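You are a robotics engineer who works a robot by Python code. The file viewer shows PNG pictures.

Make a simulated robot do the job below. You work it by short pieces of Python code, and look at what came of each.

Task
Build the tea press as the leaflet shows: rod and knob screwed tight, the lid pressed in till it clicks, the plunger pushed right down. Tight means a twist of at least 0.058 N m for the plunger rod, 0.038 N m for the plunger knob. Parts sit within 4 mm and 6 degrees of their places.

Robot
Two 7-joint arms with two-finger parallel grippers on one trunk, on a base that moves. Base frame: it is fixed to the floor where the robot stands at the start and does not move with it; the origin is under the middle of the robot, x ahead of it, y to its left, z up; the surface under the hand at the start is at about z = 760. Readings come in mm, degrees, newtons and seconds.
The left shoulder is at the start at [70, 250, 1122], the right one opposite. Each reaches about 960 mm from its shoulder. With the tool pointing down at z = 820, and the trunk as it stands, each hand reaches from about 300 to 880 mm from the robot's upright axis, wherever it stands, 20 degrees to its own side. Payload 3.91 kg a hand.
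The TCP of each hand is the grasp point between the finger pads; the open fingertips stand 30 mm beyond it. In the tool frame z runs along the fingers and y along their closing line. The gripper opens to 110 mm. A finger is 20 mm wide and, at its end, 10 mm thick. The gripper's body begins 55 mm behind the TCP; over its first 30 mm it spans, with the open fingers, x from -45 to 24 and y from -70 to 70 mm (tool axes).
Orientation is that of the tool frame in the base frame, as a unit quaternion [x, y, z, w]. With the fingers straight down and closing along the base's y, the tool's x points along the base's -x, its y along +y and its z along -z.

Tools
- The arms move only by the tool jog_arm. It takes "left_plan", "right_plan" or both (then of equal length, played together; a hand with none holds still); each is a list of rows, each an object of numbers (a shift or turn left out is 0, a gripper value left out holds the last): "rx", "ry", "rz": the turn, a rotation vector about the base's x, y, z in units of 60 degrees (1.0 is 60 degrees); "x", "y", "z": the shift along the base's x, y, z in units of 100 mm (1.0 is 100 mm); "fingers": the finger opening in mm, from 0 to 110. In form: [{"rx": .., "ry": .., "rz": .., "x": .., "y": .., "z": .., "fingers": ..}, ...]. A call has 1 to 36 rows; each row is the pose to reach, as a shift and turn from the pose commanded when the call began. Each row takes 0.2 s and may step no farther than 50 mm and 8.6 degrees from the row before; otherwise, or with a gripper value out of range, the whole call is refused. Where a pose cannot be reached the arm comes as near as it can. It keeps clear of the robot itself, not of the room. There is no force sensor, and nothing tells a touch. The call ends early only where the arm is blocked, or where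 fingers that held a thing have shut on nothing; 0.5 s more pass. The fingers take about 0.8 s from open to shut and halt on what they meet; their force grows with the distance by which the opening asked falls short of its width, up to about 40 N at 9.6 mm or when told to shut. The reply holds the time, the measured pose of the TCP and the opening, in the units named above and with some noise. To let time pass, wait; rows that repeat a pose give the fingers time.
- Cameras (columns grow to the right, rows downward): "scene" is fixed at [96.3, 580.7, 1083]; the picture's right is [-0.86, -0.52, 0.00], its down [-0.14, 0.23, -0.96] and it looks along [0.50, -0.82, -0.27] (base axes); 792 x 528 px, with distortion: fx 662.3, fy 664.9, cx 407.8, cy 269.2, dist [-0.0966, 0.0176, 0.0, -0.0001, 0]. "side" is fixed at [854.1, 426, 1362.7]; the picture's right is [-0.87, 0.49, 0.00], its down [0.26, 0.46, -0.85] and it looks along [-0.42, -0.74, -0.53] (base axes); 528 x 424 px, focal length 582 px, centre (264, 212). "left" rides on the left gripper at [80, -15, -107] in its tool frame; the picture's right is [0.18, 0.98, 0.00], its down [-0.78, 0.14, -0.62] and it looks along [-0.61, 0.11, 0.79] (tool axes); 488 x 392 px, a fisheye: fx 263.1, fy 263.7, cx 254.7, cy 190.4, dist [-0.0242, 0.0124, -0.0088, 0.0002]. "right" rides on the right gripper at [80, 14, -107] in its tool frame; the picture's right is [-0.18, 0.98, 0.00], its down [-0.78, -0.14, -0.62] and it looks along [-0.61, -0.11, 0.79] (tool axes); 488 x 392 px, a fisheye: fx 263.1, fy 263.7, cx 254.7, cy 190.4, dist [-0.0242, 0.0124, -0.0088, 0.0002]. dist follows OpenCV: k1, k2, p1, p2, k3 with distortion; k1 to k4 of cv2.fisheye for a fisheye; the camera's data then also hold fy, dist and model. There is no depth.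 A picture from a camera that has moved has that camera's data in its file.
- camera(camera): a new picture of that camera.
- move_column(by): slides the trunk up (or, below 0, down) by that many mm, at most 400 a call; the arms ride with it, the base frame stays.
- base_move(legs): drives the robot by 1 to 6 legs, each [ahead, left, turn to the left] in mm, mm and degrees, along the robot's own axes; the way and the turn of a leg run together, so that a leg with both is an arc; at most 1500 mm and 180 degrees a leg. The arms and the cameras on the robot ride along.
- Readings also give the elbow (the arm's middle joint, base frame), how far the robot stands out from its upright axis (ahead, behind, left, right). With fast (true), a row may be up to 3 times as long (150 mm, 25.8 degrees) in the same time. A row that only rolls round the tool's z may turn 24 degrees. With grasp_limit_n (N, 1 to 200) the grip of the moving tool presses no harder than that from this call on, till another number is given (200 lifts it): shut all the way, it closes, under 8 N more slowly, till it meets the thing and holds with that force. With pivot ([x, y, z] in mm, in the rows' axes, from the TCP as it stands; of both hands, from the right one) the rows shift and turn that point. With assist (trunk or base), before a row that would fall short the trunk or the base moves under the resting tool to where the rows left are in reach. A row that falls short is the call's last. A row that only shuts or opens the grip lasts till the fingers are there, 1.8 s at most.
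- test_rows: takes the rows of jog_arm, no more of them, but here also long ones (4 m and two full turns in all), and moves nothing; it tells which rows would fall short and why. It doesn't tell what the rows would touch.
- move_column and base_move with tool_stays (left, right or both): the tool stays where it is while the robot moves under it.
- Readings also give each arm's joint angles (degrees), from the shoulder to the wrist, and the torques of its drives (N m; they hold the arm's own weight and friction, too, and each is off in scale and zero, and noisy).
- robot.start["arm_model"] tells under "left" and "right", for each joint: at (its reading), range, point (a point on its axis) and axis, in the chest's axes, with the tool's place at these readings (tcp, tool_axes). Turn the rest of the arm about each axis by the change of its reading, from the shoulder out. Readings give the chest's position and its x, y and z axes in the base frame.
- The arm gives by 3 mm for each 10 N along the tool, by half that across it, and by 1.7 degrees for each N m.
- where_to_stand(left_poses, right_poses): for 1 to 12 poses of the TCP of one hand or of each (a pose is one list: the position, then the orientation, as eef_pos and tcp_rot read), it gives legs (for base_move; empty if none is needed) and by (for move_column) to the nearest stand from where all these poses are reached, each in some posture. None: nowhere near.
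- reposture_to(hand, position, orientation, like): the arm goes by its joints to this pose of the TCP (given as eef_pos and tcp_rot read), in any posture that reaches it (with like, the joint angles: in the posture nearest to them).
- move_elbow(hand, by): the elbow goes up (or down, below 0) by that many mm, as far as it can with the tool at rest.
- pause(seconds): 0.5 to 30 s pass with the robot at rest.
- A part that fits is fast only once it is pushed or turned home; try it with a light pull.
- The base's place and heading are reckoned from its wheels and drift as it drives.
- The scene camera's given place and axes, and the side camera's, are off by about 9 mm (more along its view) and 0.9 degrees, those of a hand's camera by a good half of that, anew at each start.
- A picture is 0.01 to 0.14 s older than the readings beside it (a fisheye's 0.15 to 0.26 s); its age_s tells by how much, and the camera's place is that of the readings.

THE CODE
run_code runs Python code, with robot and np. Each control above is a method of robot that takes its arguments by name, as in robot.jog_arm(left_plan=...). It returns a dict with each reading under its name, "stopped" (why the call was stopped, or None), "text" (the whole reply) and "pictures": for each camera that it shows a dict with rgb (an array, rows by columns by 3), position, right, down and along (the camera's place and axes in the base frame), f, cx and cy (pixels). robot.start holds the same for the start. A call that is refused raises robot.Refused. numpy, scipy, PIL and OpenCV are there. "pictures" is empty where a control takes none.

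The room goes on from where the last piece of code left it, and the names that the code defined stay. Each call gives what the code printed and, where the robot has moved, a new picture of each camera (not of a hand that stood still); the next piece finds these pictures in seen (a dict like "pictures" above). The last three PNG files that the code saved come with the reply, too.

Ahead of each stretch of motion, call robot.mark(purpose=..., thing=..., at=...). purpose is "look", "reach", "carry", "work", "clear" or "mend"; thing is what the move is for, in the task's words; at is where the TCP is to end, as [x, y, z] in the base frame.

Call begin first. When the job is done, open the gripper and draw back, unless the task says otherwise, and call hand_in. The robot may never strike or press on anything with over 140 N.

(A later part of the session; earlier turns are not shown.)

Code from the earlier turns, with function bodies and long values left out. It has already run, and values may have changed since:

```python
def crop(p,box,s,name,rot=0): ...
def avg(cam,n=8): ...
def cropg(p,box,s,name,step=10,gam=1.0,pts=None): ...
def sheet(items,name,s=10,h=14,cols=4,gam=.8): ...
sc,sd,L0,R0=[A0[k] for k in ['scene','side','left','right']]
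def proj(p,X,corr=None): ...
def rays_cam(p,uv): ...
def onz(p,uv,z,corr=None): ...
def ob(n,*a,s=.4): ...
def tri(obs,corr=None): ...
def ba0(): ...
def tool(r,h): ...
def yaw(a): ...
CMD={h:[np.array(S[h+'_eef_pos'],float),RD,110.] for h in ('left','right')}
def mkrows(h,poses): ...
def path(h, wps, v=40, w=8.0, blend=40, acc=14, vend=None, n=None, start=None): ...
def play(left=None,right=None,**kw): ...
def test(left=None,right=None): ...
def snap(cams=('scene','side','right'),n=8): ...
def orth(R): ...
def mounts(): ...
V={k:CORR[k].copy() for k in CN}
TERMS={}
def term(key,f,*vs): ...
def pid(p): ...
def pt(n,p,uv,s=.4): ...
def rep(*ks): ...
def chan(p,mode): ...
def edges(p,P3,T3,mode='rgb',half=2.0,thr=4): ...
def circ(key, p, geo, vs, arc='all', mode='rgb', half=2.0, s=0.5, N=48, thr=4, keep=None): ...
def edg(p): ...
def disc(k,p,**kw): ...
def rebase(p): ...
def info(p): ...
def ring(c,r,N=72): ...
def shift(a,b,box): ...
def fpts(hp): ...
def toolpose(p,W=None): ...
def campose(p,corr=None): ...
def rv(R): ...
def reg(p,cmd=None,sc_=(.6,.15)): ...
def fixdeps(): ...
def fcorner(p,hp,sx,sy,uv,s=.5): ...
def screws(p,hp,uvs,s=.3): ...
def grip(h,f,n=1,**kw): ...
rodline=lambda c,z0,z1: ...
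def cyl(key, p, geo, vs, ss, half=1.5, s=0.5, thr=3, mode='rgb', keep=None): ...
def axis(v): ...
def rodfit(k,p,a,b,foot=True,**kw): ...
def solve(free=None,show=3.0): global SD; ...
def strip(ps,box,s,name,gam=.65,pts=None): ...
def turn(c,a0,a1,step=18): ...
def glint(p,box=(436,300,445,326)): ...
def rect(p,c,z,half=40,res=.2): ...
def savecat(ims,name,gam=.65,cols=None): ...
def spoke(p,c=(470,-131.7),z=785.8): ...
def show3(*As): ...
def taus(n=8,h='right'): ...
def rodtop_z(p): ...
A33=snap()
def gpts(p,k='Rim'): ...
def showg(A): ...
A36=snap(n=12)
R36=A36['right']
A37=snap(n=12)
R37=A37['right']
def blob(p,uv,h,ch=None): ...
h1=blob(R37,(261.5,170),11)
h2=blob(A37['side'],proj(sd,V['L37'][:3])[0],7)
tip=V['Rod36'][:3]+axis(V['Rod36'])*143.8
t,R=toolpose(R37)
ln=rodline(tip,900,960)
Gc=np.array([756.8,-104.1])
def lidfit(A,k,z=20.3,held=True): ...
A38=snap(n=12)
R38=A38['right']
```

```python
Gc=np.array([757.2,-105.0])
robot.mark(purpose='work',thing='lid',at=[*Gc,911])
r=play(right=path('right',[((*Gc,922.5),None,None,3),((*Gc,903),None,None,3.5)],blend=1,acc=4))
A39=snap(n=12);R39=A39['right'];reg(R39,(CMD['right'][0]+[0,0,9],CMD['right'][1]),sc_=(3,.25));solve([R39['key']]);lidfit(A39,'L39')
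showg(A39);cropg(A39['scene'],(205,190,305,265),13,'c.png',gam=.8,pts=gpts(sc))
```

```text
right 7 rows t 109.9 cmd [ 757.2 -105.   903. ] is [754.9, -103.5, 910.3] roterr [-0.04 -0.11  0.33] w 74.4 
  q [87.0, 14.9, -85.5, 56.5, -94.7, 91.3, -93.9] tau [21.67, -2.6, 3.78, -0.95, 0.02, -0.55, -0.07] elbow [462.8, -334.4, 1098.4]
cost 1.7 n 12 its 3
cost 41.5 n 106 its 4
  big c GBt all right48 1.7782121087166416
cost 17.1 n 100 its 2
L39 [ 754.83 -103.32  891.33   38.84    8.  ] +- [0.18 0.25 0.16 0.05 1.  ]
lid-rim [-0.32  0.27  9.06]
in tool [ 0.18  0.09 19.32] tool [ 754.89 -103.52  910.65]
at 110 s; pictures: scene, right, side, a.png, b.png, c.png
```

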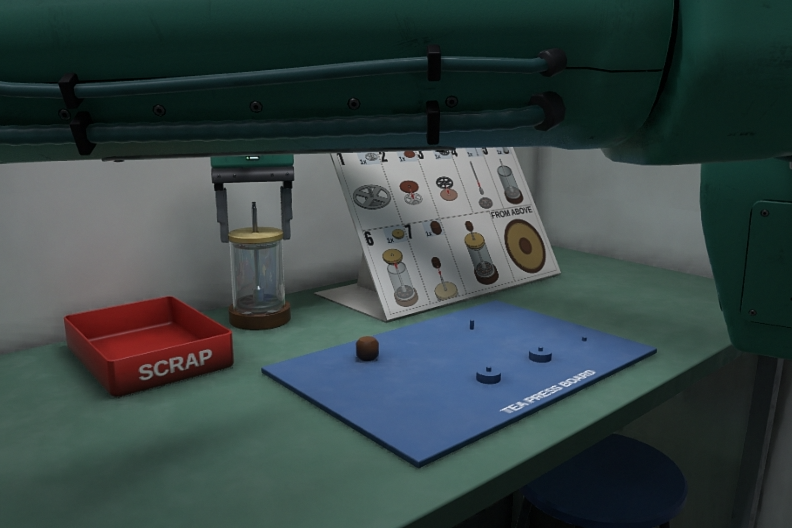

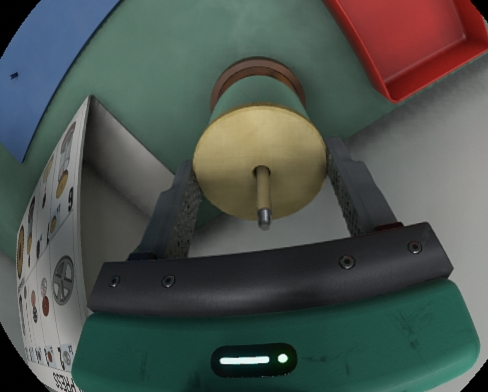

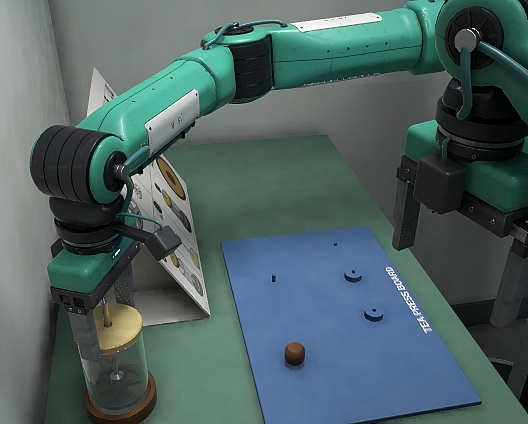

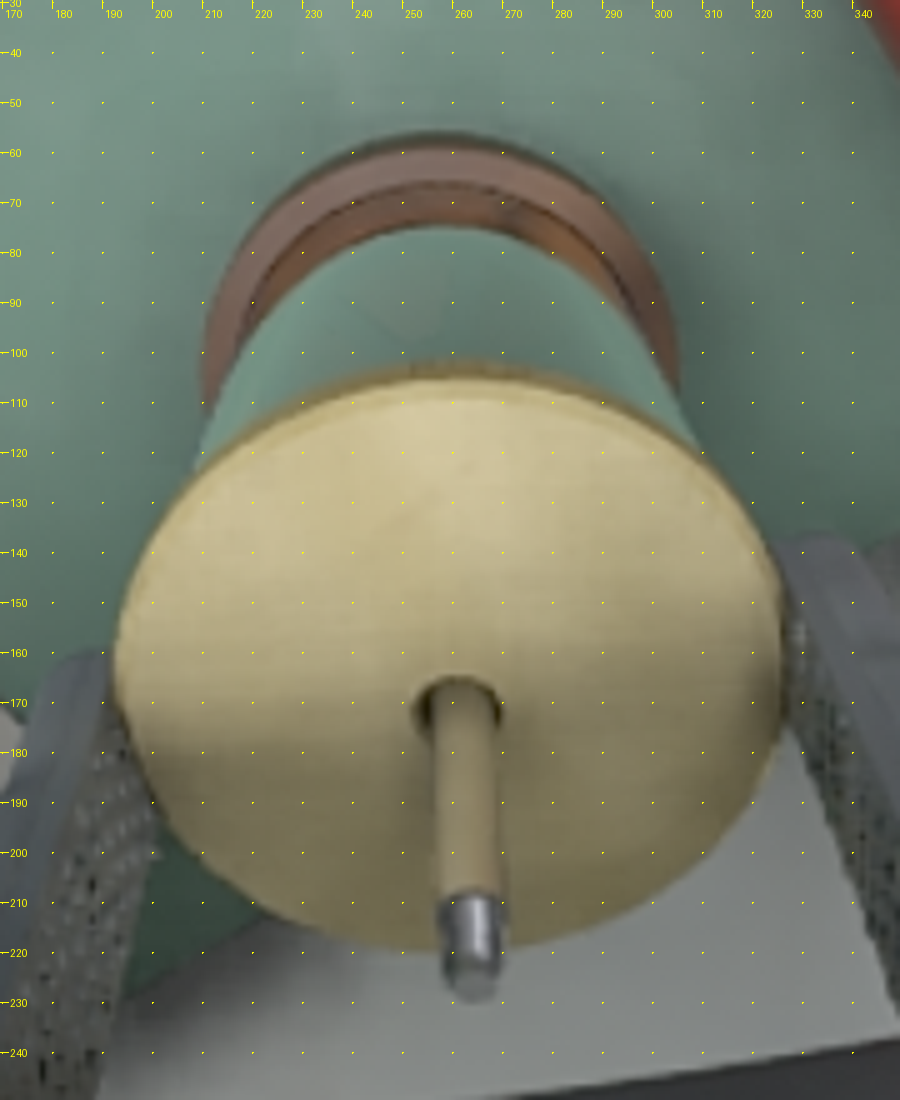

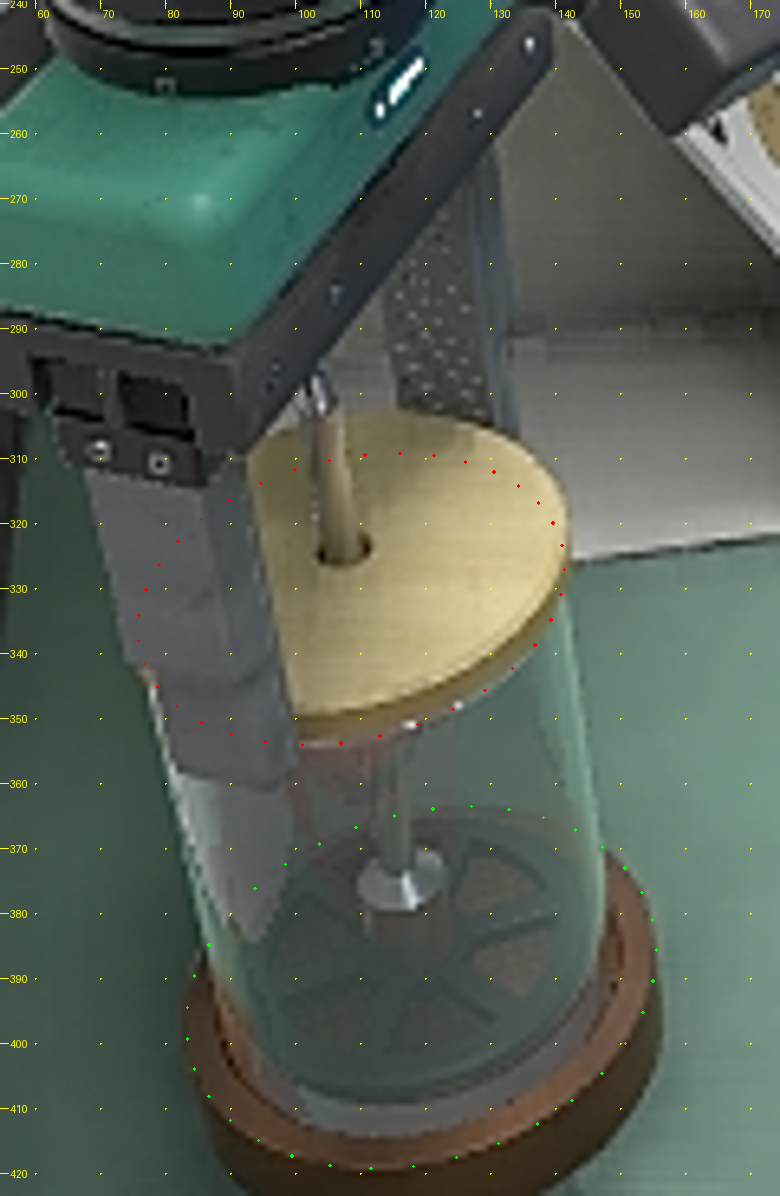

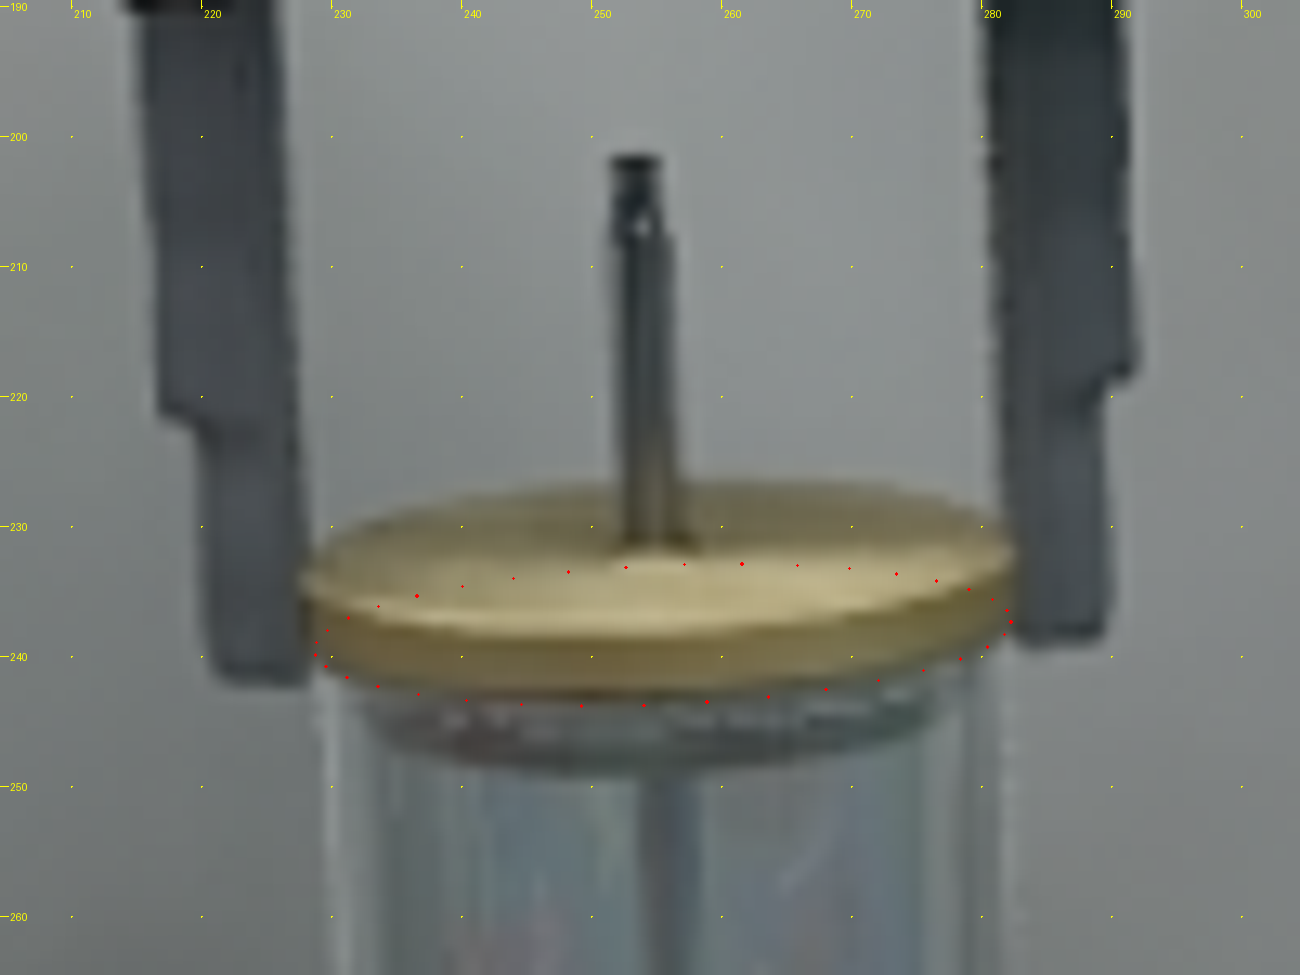

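```python
def lidedge(p):
    a=p['f32'][218:256,246:264].mean(1);s=a[:,0]-a[:,2];l=a.mean(1);x=np.arange(218,256);f=np.arange(218,255,.05)
    from scipy.interpolate import CubicSpline
    g=CubicSpline(x,l)(f,1);m=(f>233)&(f<241.5);m2=(f>246)
    return round(f[m][g[m].argmin()],2),round(f[m2][g[m2].argmax()],2)
r=play(right=path('right',[((*Gc,896),None,None,3.5)],acc=4))
A40=snap(n=12);R40=A40['right'];reg(R40,(CMD['right'][0]+[0,0,15],CMD['right'][1]),sc_=(3,.3));solve([R40['key']]);lidfit(A40,'L40')
print(lidedge(A39['scene']),lidedge(A40['scene']))
strip([A39['scene'],A40['scene']],(215,215,295,260),9,'a.png',pts=gpts(sc));strip([A39['side'],A40['side']],(70,295,150,370),9,'b.png',pts=gpts(sd))
```

```text
right 3 rows t 110.6 cmd [ 757.2 -105.   896. ] is [754.9, -103.6, 910.1] roterr [-0.09 -0.21  0.44] w 74.4 
  q [86.9, 14.8, -85.5, 56.1, -94.8, 91.1, -94.2] tau [12.47, -2.63, -0.16, -2.0, 0.0, -0.73, -0.02] elbow [463.2, -332.9, 1092.8]
cost 1.7 n 12 its 3
cost 42.7 n 107 its 4
  big c GBt all right51 1.5804184594848198
cost 20.3 n 101 its 2
L40 [ 754.94 -103.44  891.03   38.84    8.  ] +- [0.18 0.25 0.17 0.05 1.  ]
lid-rim [-0.22  0.15  8.77]
in tool [ 0.05  0.12 18.96] tool [ 754.88 -103.55  910.  ]
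(np.float64(238.15), np.float64(249.05)) (np.float64(238.35), np.float64(249.3))
at 111 s; pictures: scene, side, a.png, b.png
```

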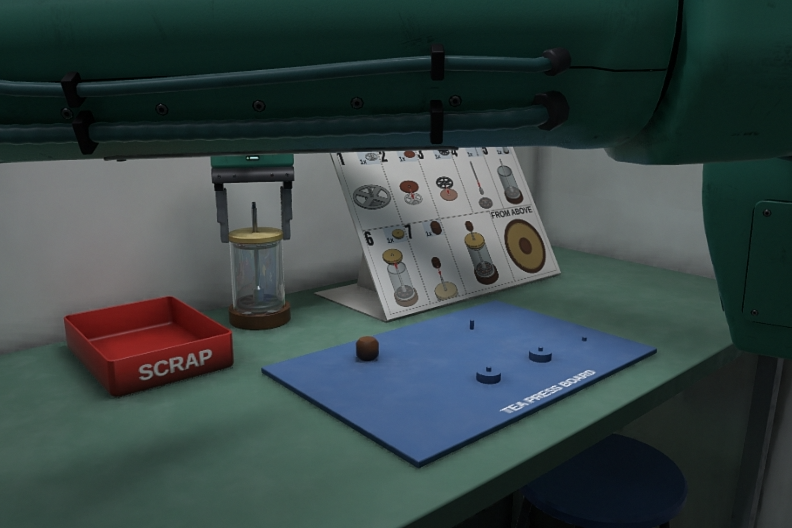

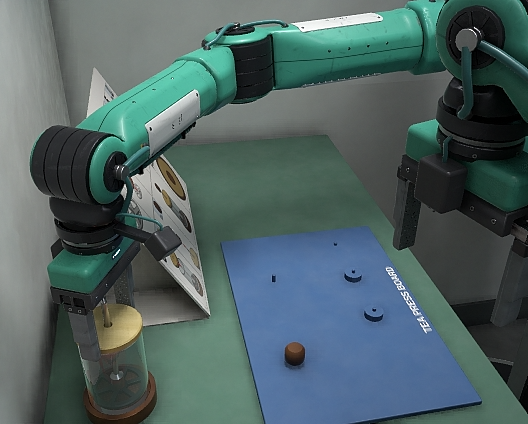

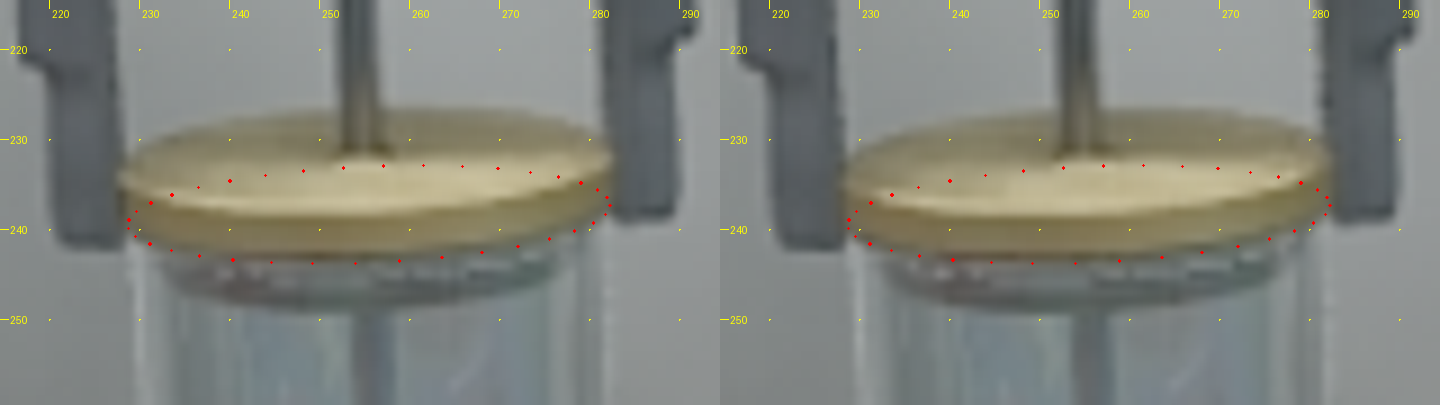

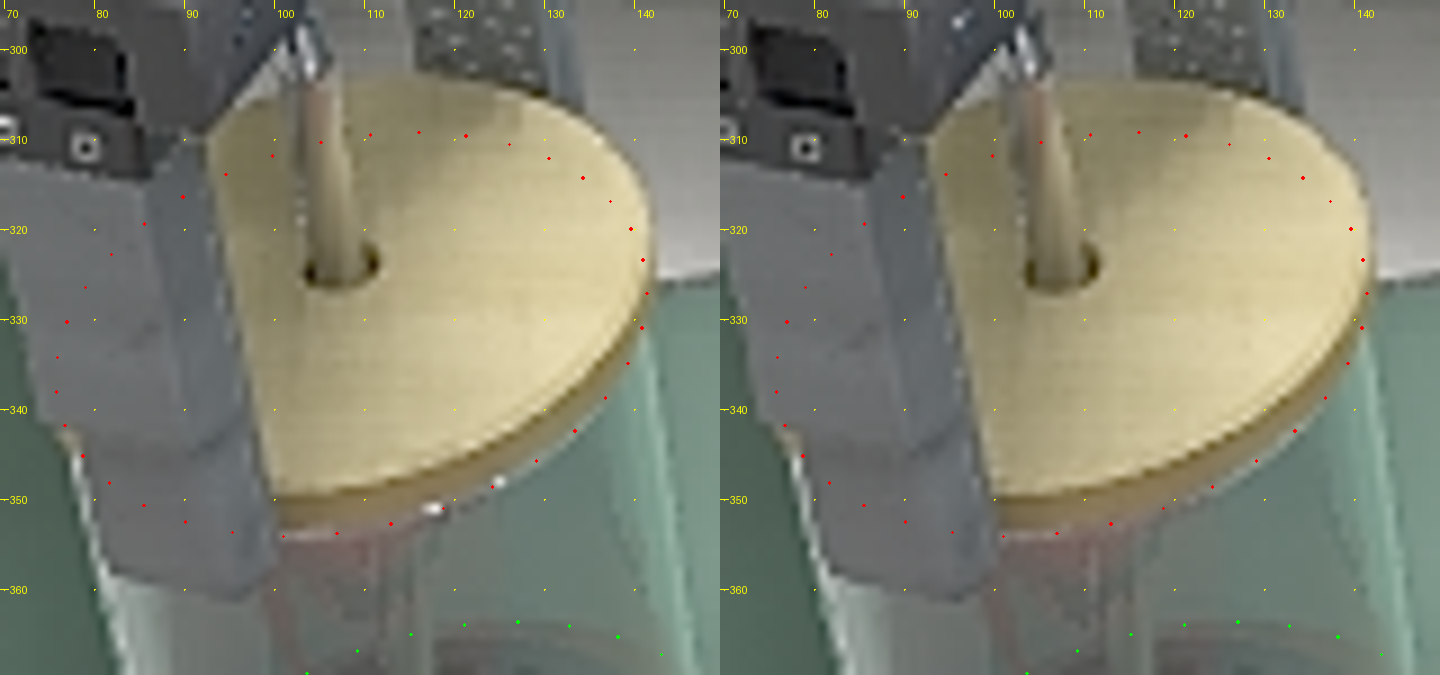

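```python
B40=snap(n=30)
V['FB']=np.array([7.5,39.]);V['PB']=np.array([18.6,32.])
for hf in (1.6,1.0):
    for k,ps in (('L37',(A37['scene'],A37['side'],R37)),('L38',(A38['scene'],A38['side'],R38)),('Lid',(A36['scene'],R36,A33['side'])),('L40',(B40['scene'],B40['side']))):
        for p in ps: circ('FB'+k,p,lambda V,k=k:(V[k][:3]-[0,0,V['FB'][0]],V['FB'][1]),[k,'FB'],'near',mode='rgb',half=hf)
    solve(['FB'])
rep('FB');print('gap',V['L40'][2]-V['FB'][0]-V['Rim'][2])
fb=lambda p,k:[proj(p,ring(V[k][:3]-[0,0,V['FB'][0]],V['FB'][1])),proj(p,ring(V['Rim'][:3],V['Rim'][3]))]
cropg(B40['scene'],(222,222,288,255),20,'a.png',gam=.8,pts=fb(sc,'L40'));cropg(B40['side'],(90,315,150,362),20,'b.png',gam=.8,pts=fb(sd,'L40'));cropg(A38['side'],(90,315,150,362),20,'c.png',gam=.8,pts=fb(sd,'L38'))
```

```text
cost 78.1 n 182 its 3
cost 54.8 n 181 its 1
FB [ 7.8  38.52] +- [0.09 0.06]
gap 0.9714483078835201
at 111 s; pictures: a.png, b.png, c.png
```

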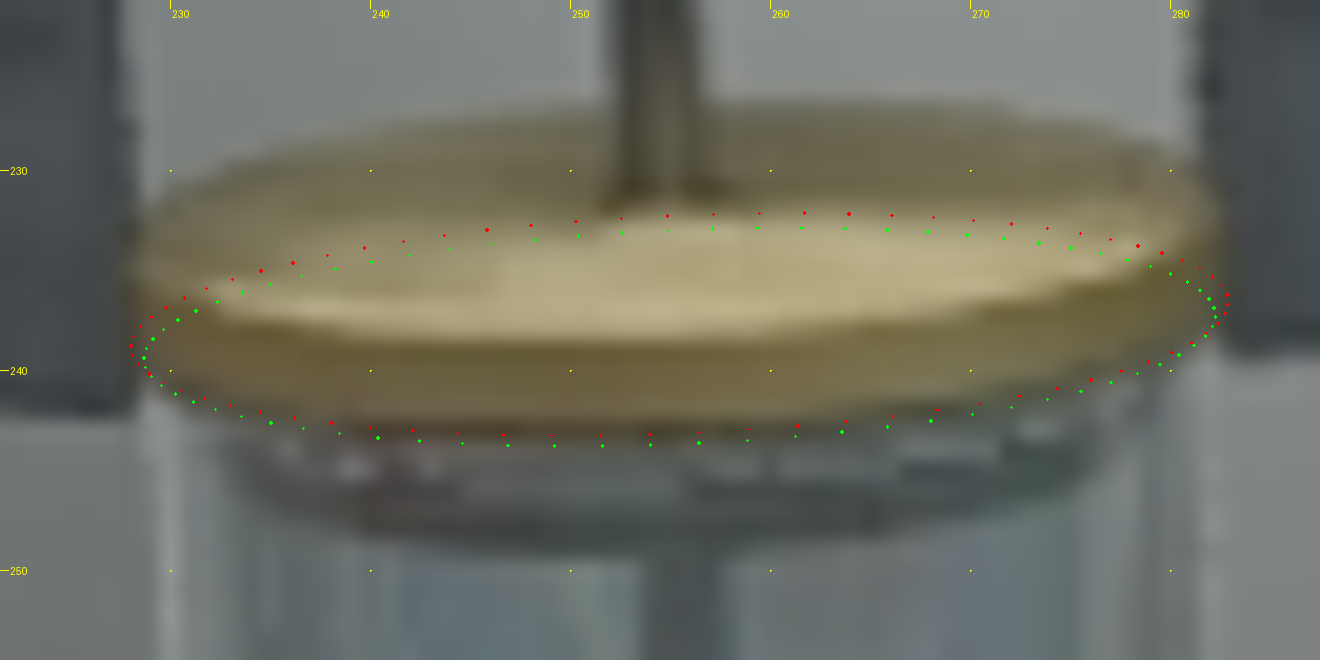

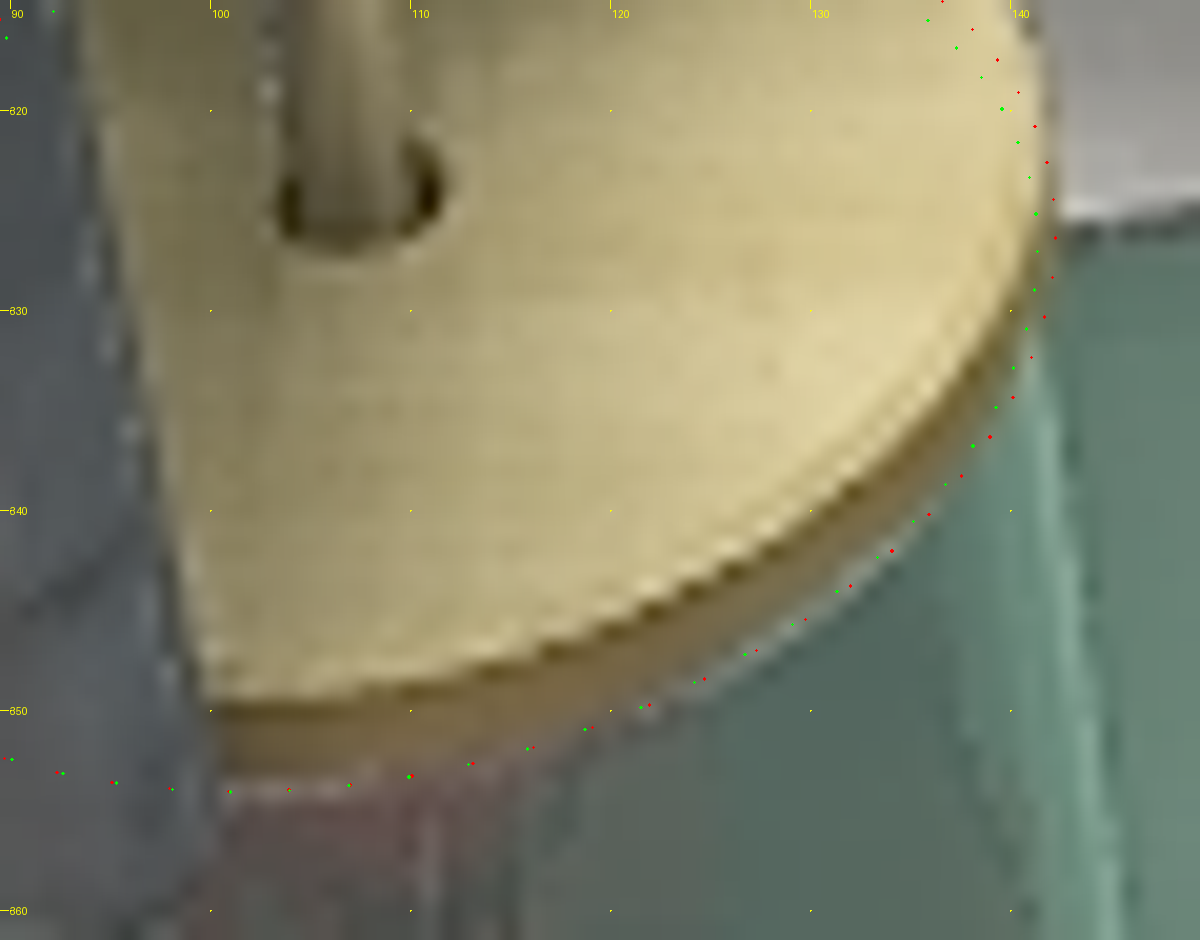

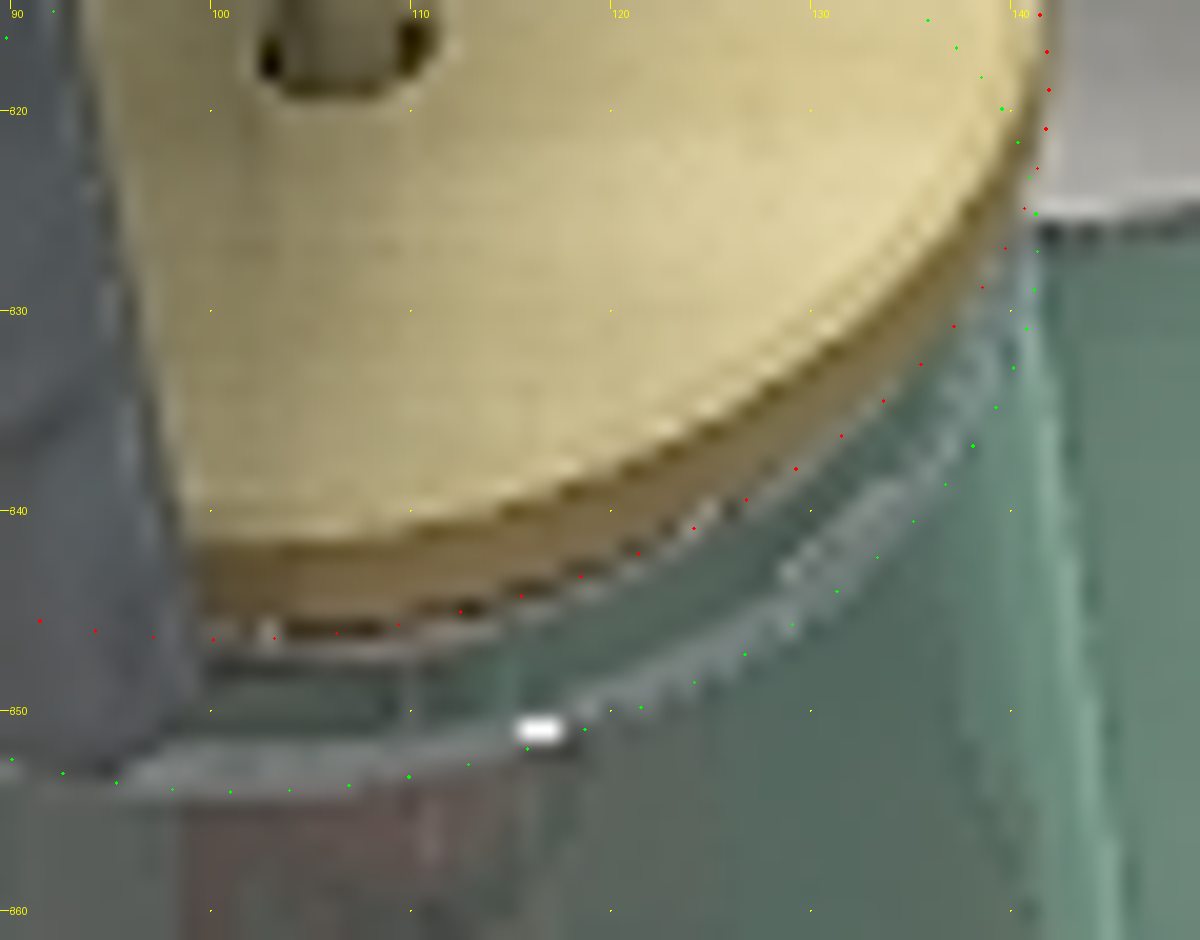

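```python
r=play(right=path('right',[((*Gc,886),None,None,3.5)],acc=4))
A41=snap(n=16);R41=A41['right'];reg(R41,(CMD['right'][0]+[0,0,23],CMD['right'][1]),sc_=(3,.3));solve([R41['key']]);lidfit(A41,'L41',18.5)
print(lidedge(A40['scene']),lidedge(A41['scene']))
print('base',[shift(A38['scene'],a['scene'],(225,312,295,333)) for a in (A39,A40,A41)])
strip([A40['scene'],A41['scene']],(215,215,295,260),9,'a.png',pts=gpts(sc));strip([A40['side'],A41['side']],(70,295,150,370),9,'b.png',pts=gpts(sd))
```

```text
right 4 rows t 111.6 cmd [ 757.2 -105.   886. ] is [756.8, -103.7, 903.2] roterr [-0.09 -0.21  0.18] w 74.3 
  q [86.3, 14.6, -85.7, 55.7, -95.1, 90.5, -94.3] tau [9.65, -2.47, -1.85, -1.94, 0.02, -0.79, 0.05] elbow [461.1, -333.2, 1090.9]
cost 2.8 n 12 its 4
cost 56.2 n 67 its 6
  big c L41 far right57 1.9612315821221742
  big c L41 far side58 [-2.57 -1.28  0.73  2.43  3.19 -1.93]
  big c L41 far scene59 2.8795097981272604
cost 21.6 n 58 its 3
L41 [ 754.35 -102.52  884.39   38.87    8.  ] +- [0.25 0.3  0.27 0.05 1.  ]
lid-rim [-0.81  1.07  2.12]
in tool [ 1.29 -0.11 18.25] tool [ 755.29 -103.36  902.64]
(np.float64(238.35), np.float64(249.3)) (np.float64(238.35), np.float64(249.35))
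base [array([-0.07,  0.  ], dtype=float32), array([-0.06, -0.01], dtype=float32), array([-0.15, -0.03], dtype=float32)]
at 112 s; pictures: scene, right, side, a.png, b.png
```

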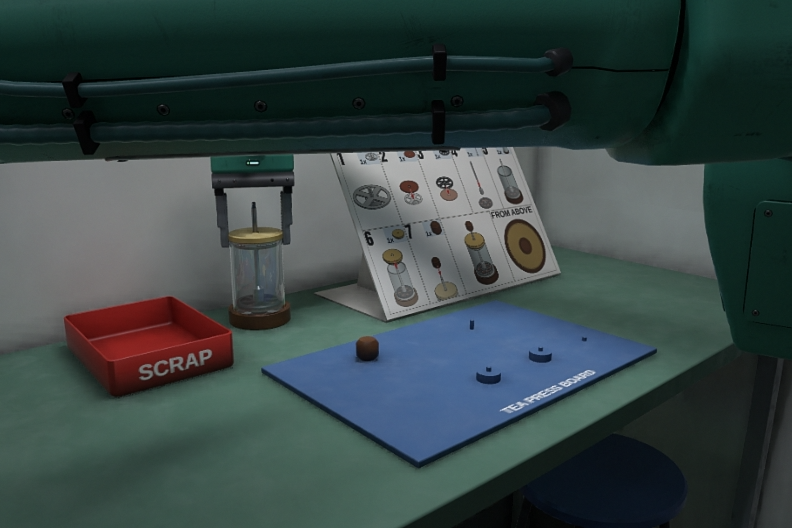

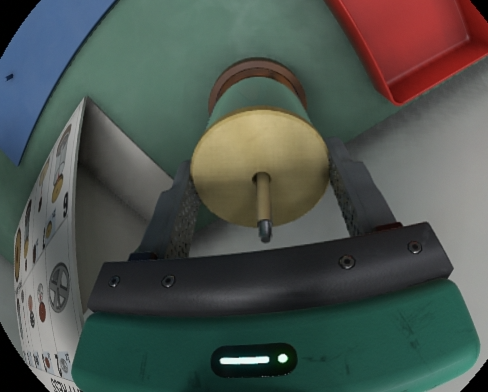

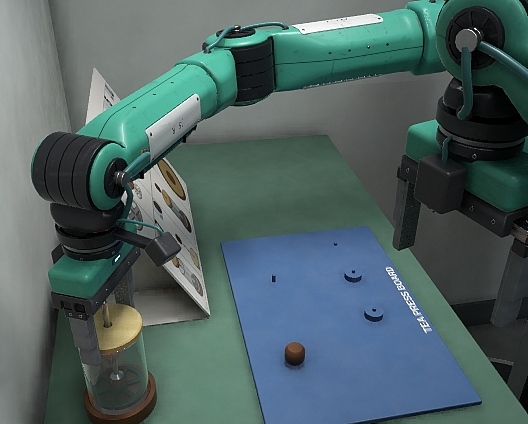

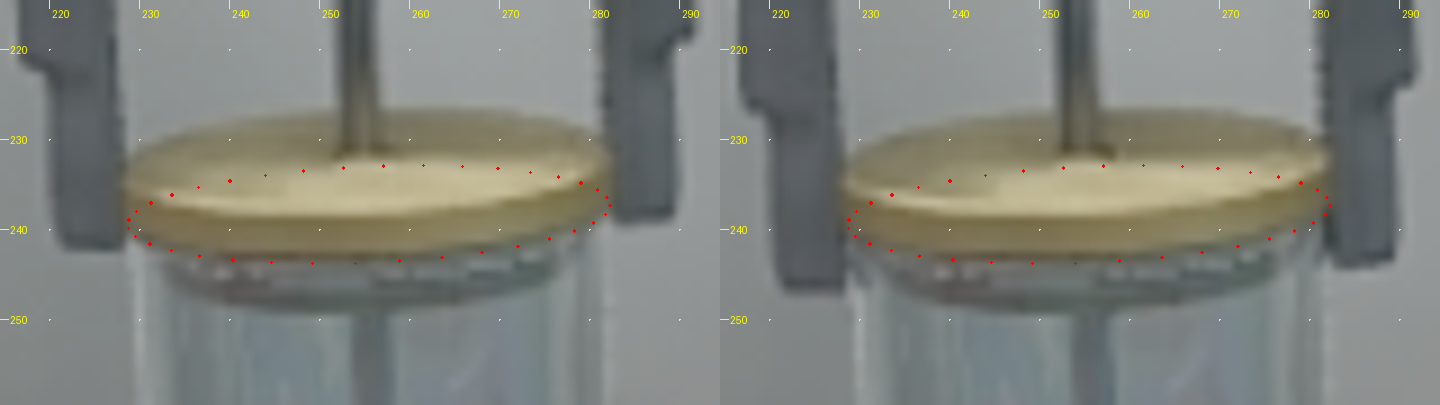

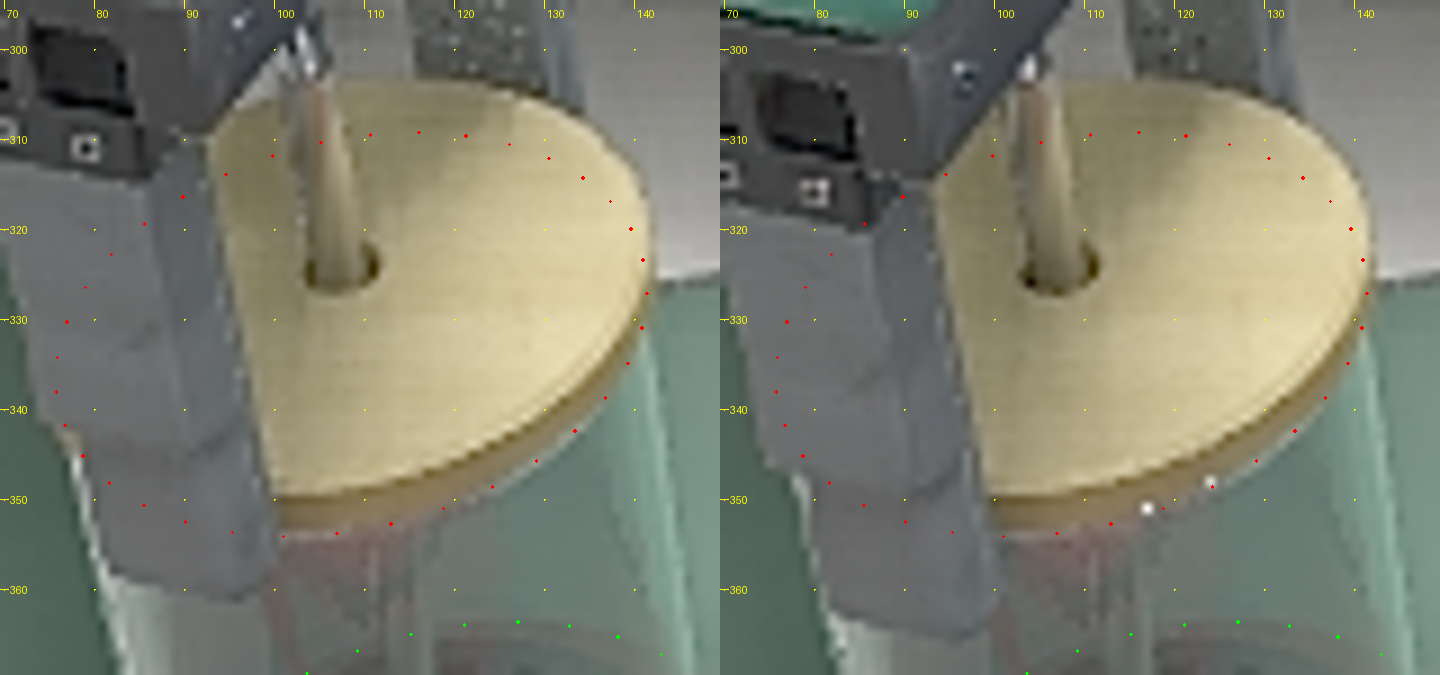

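```python
for k in list(TERMS):
    if 'L41' in k: del TERMS[k]
Y=CMD['right'][1]
r=play(right=[((*Gc,z),Y,None) for z in (891,898,903,904.3)])
r=play(right=[((*Gc,z),Y,0) for z in (904.5,906,908.5,910.5,911)],grasp_limit_n=16)
A42=snap(n=16)
print(lidedge(A41['scene']),lidedge(A42['scene']),'base',shift(A38['scene'],A42['scene'],(225,305,295,326)))
strip([A41['scene'],A42['scene']],(215,195,295,335),8,'a.png',pts=gpts(sc));strip([A41['side'],A42['side']],(70,295,160,424),8,'b.png',pts=gpts(sd))
```

```text
right 4 rows t 112.6 cmd [ 757.2 -105.   904.3] is [756.9, -103.8, 902.8] roterr [ 0.02 -0.26  0.08] w 74.3 
  q [86.5, 15.2, -85.7, 57.1, -95.0, 90.6, -93.4] tau [30.22, 0.04, 7.88, -0.46, 0.22, 0.42, -0.01] elbow [461.5, -335.3, 1091.4]
right 5 rows t 114.1 cmd [ 757.2 -105.   911. ] is [756.2, -103.5, 909.9] roterr [ 0.06 -0.15  0.08] w 74.4 
  q [87.0, 15.2, -85.5, 57.3, -94.7, 91.2, -93.2] tau [33.96, -0.71, 9.18, -0.06, 0.23, 0.21, 0.0] elbow [459.5, -335.0, 1094.0]
(np.float64(238.35), np.float64(249.35)) (np.float64(233.45), np.float64(246.0)) base [ 0.18 -4.12]
at 114 s; pictures: scene, right, side, a.png, b.png
```

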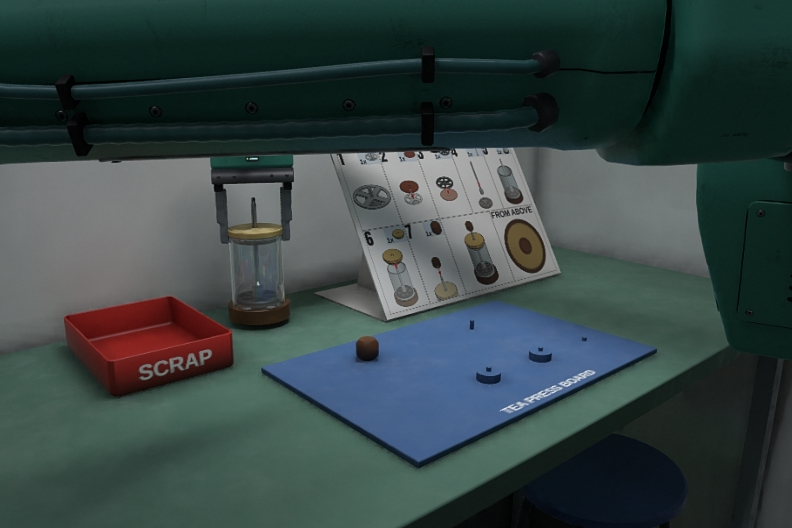

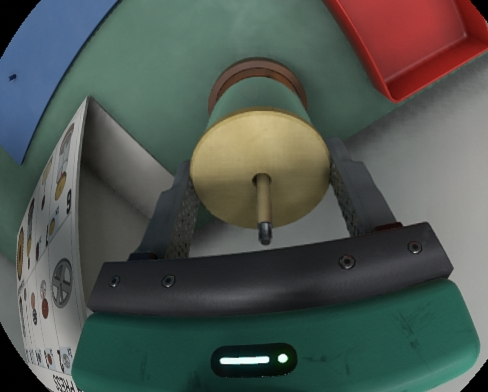

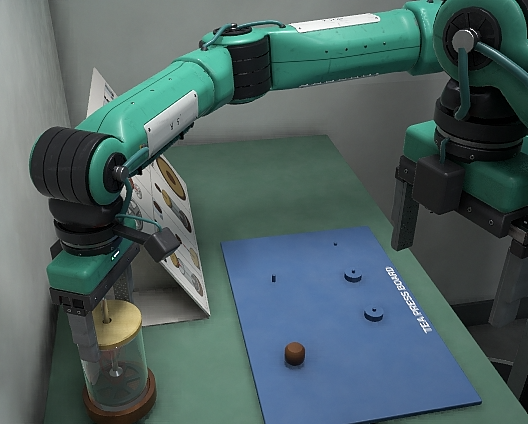

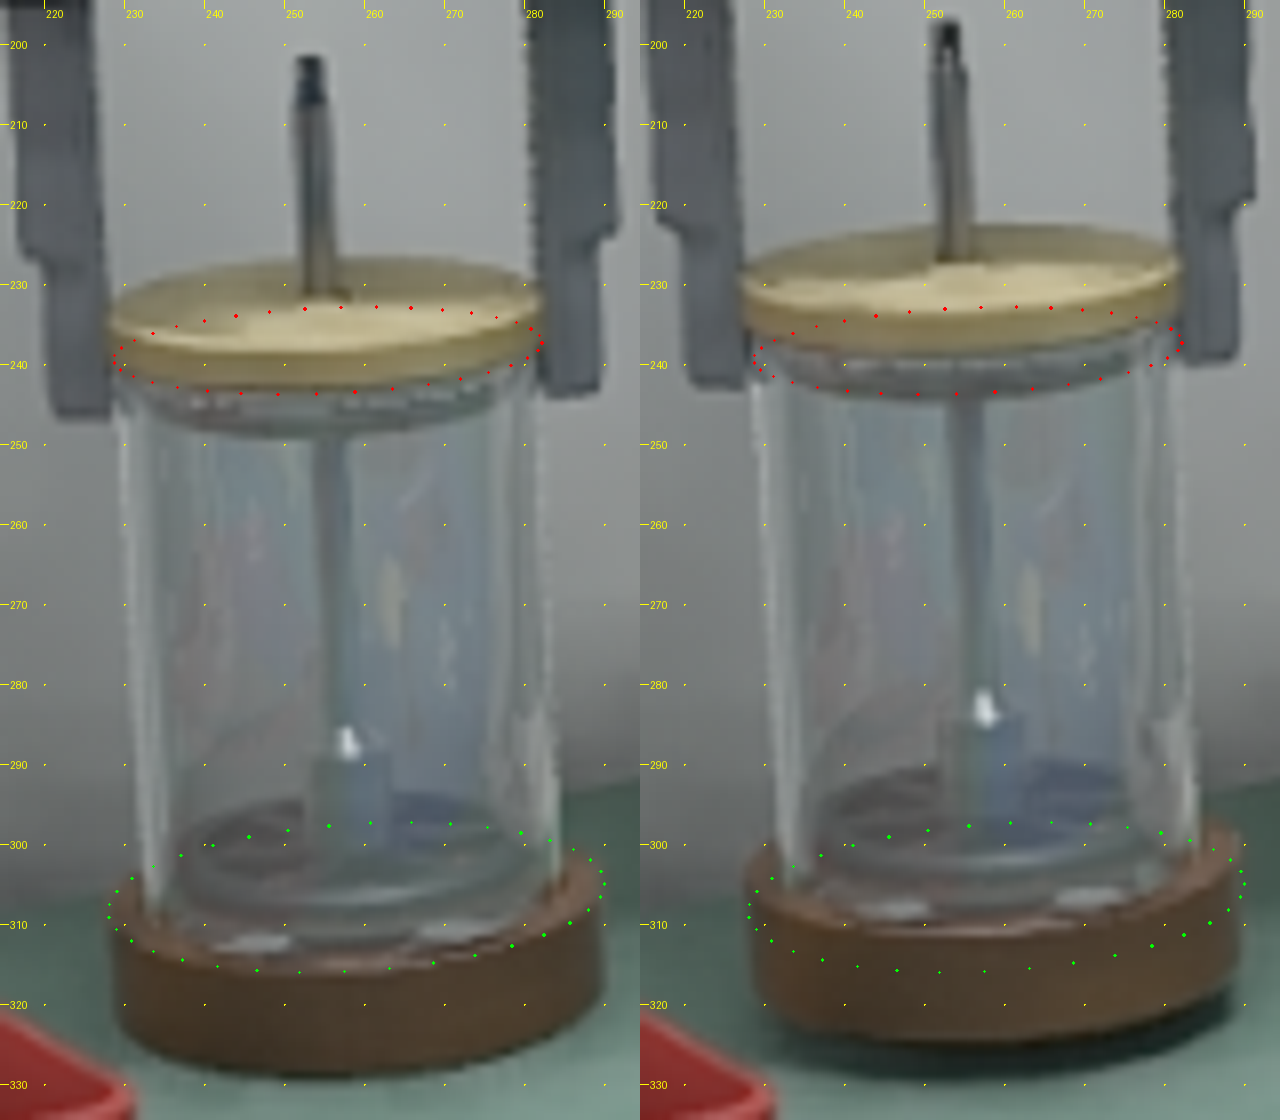

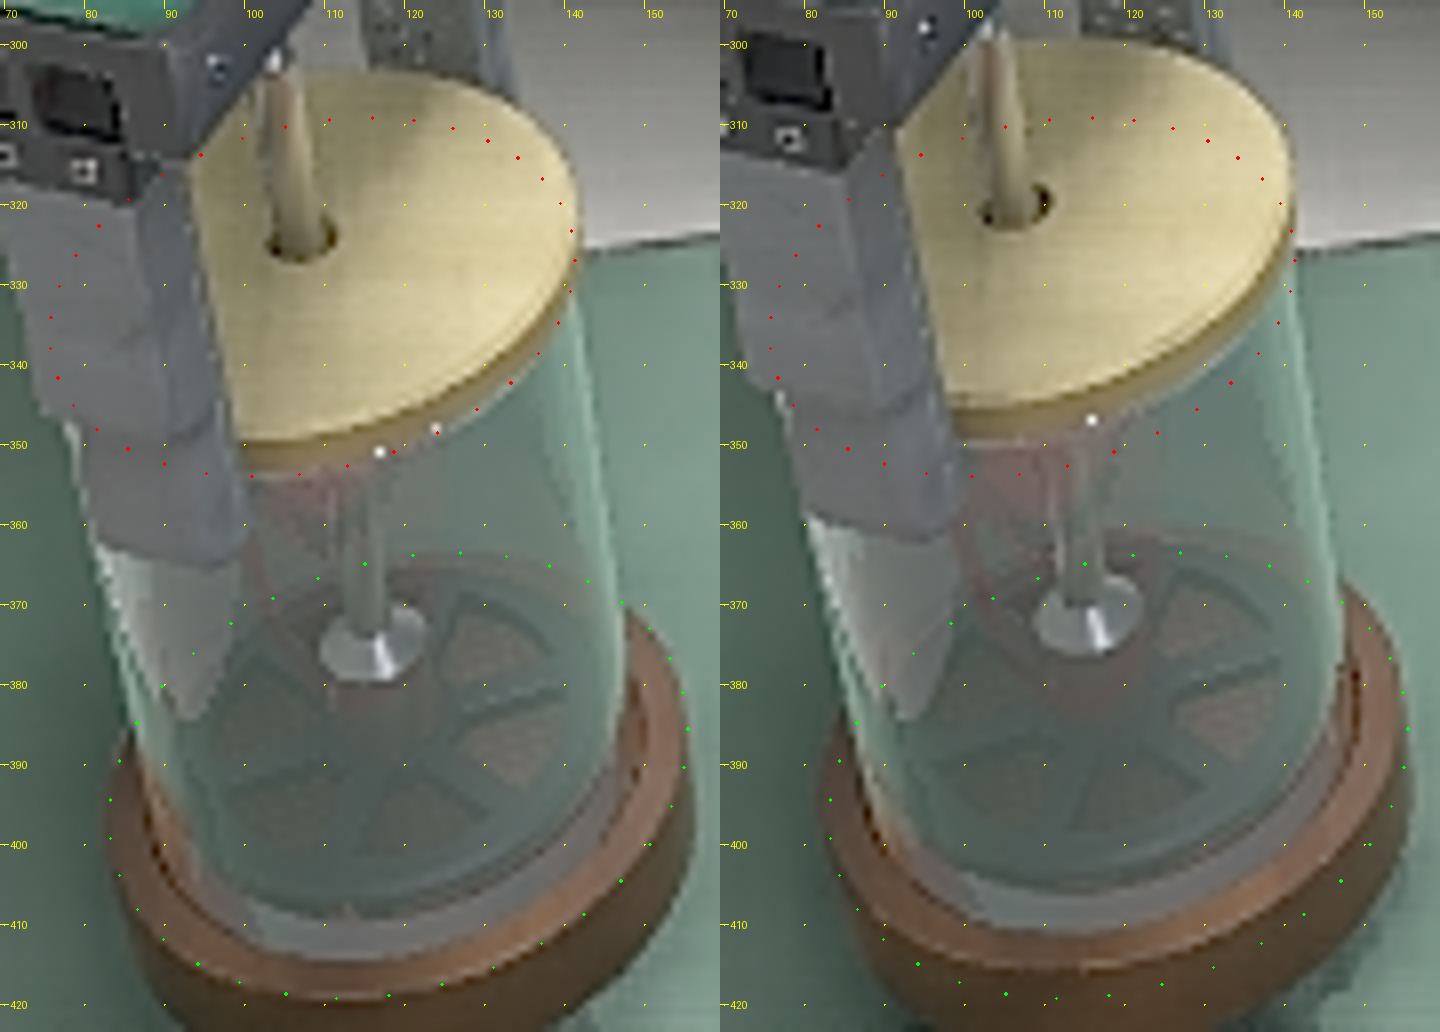

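```python
Gc=np.array([756.9,-105.0])
r=play(right=[((*Gc,z),Y,None) for z in (909,906,904,903)]+[((*Gc,903),Y,85),((*Gc,909),Y,None),((*Gc,914.7),Y,None),((*Gc,914.7),Y,None)])
r=grip('right',0,grasp_limit_n=20)
A43=snap(n=12)
r=play(right=[((*Gc,z),Y,None) for z in (916.5,918.5,919.5)])
A44=snap(n=16)
print(lidedge(A43['scene']),lidedge(A44['scene']),'base',shift(A38['scene'],A43['scene'],(225,305,295,326)),shift(A38['scene'],A44['scene'],(225,305,295,326)))
strip([A43['scene'],A44['scene']],(215,195,295,335),8,'a.png',pts=gpts(sc));strip([A43['side'],A44['side']],(70,295,160,424),8,'b.png',pts=gpts(sd))
```

```text
right 8 rows t 116.0 cmd [ 756.9 -105.   914.7] is [755.2, -105.0, 913.9] roterr [-0.09 -0.21 -0.03] w 84.3 
  q [87.3, 15.4, -85.5, 57.5, -94.6, 91.5, -93.2] tau [30.56, -1.35, 6.98, 0.17, 0.12, 0.14, -0.06] elbow [460.6, -338.0, 1098.3]
right 1 rows t 117.1 cmd [ 756.9 -105.   914.7] is [755.7, -104.7, 913.8] roterr [-0.15 -0.06  0.08] w 74.5 
  q [87.3, 15.2, -85.5, 57.0, -94.5, 91.6, -93.4] tau [30.48, -1.56, 7.22, -0.35, 0.09, -0.06, -0.11] elbow [460.7, -335.4, 1094.2]
right 3 rows t 118.0 cmd [ 756.9 -105.   919.5] is [754.4, -104.7, 916.6] roterr [-0.26 -0.02  0.08] w 74.5 
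  q [87.6, 15.3, -85.4, 57.2, -94.4, 91.9, -93.3] tau [33.52, -1.58, 8.83, -0.63, 0.26, 0.1, -0.1] elbow [461.6, -336.1, 1099.5]
(np.float64(238.4), np.float64(249.35)) (np.float64(236.4), np.float64(247.35)) base [0.45 0.09] [ 1.09 -1.63]
at 118 s; pictures: scene, right, side, a.png, b.png
```

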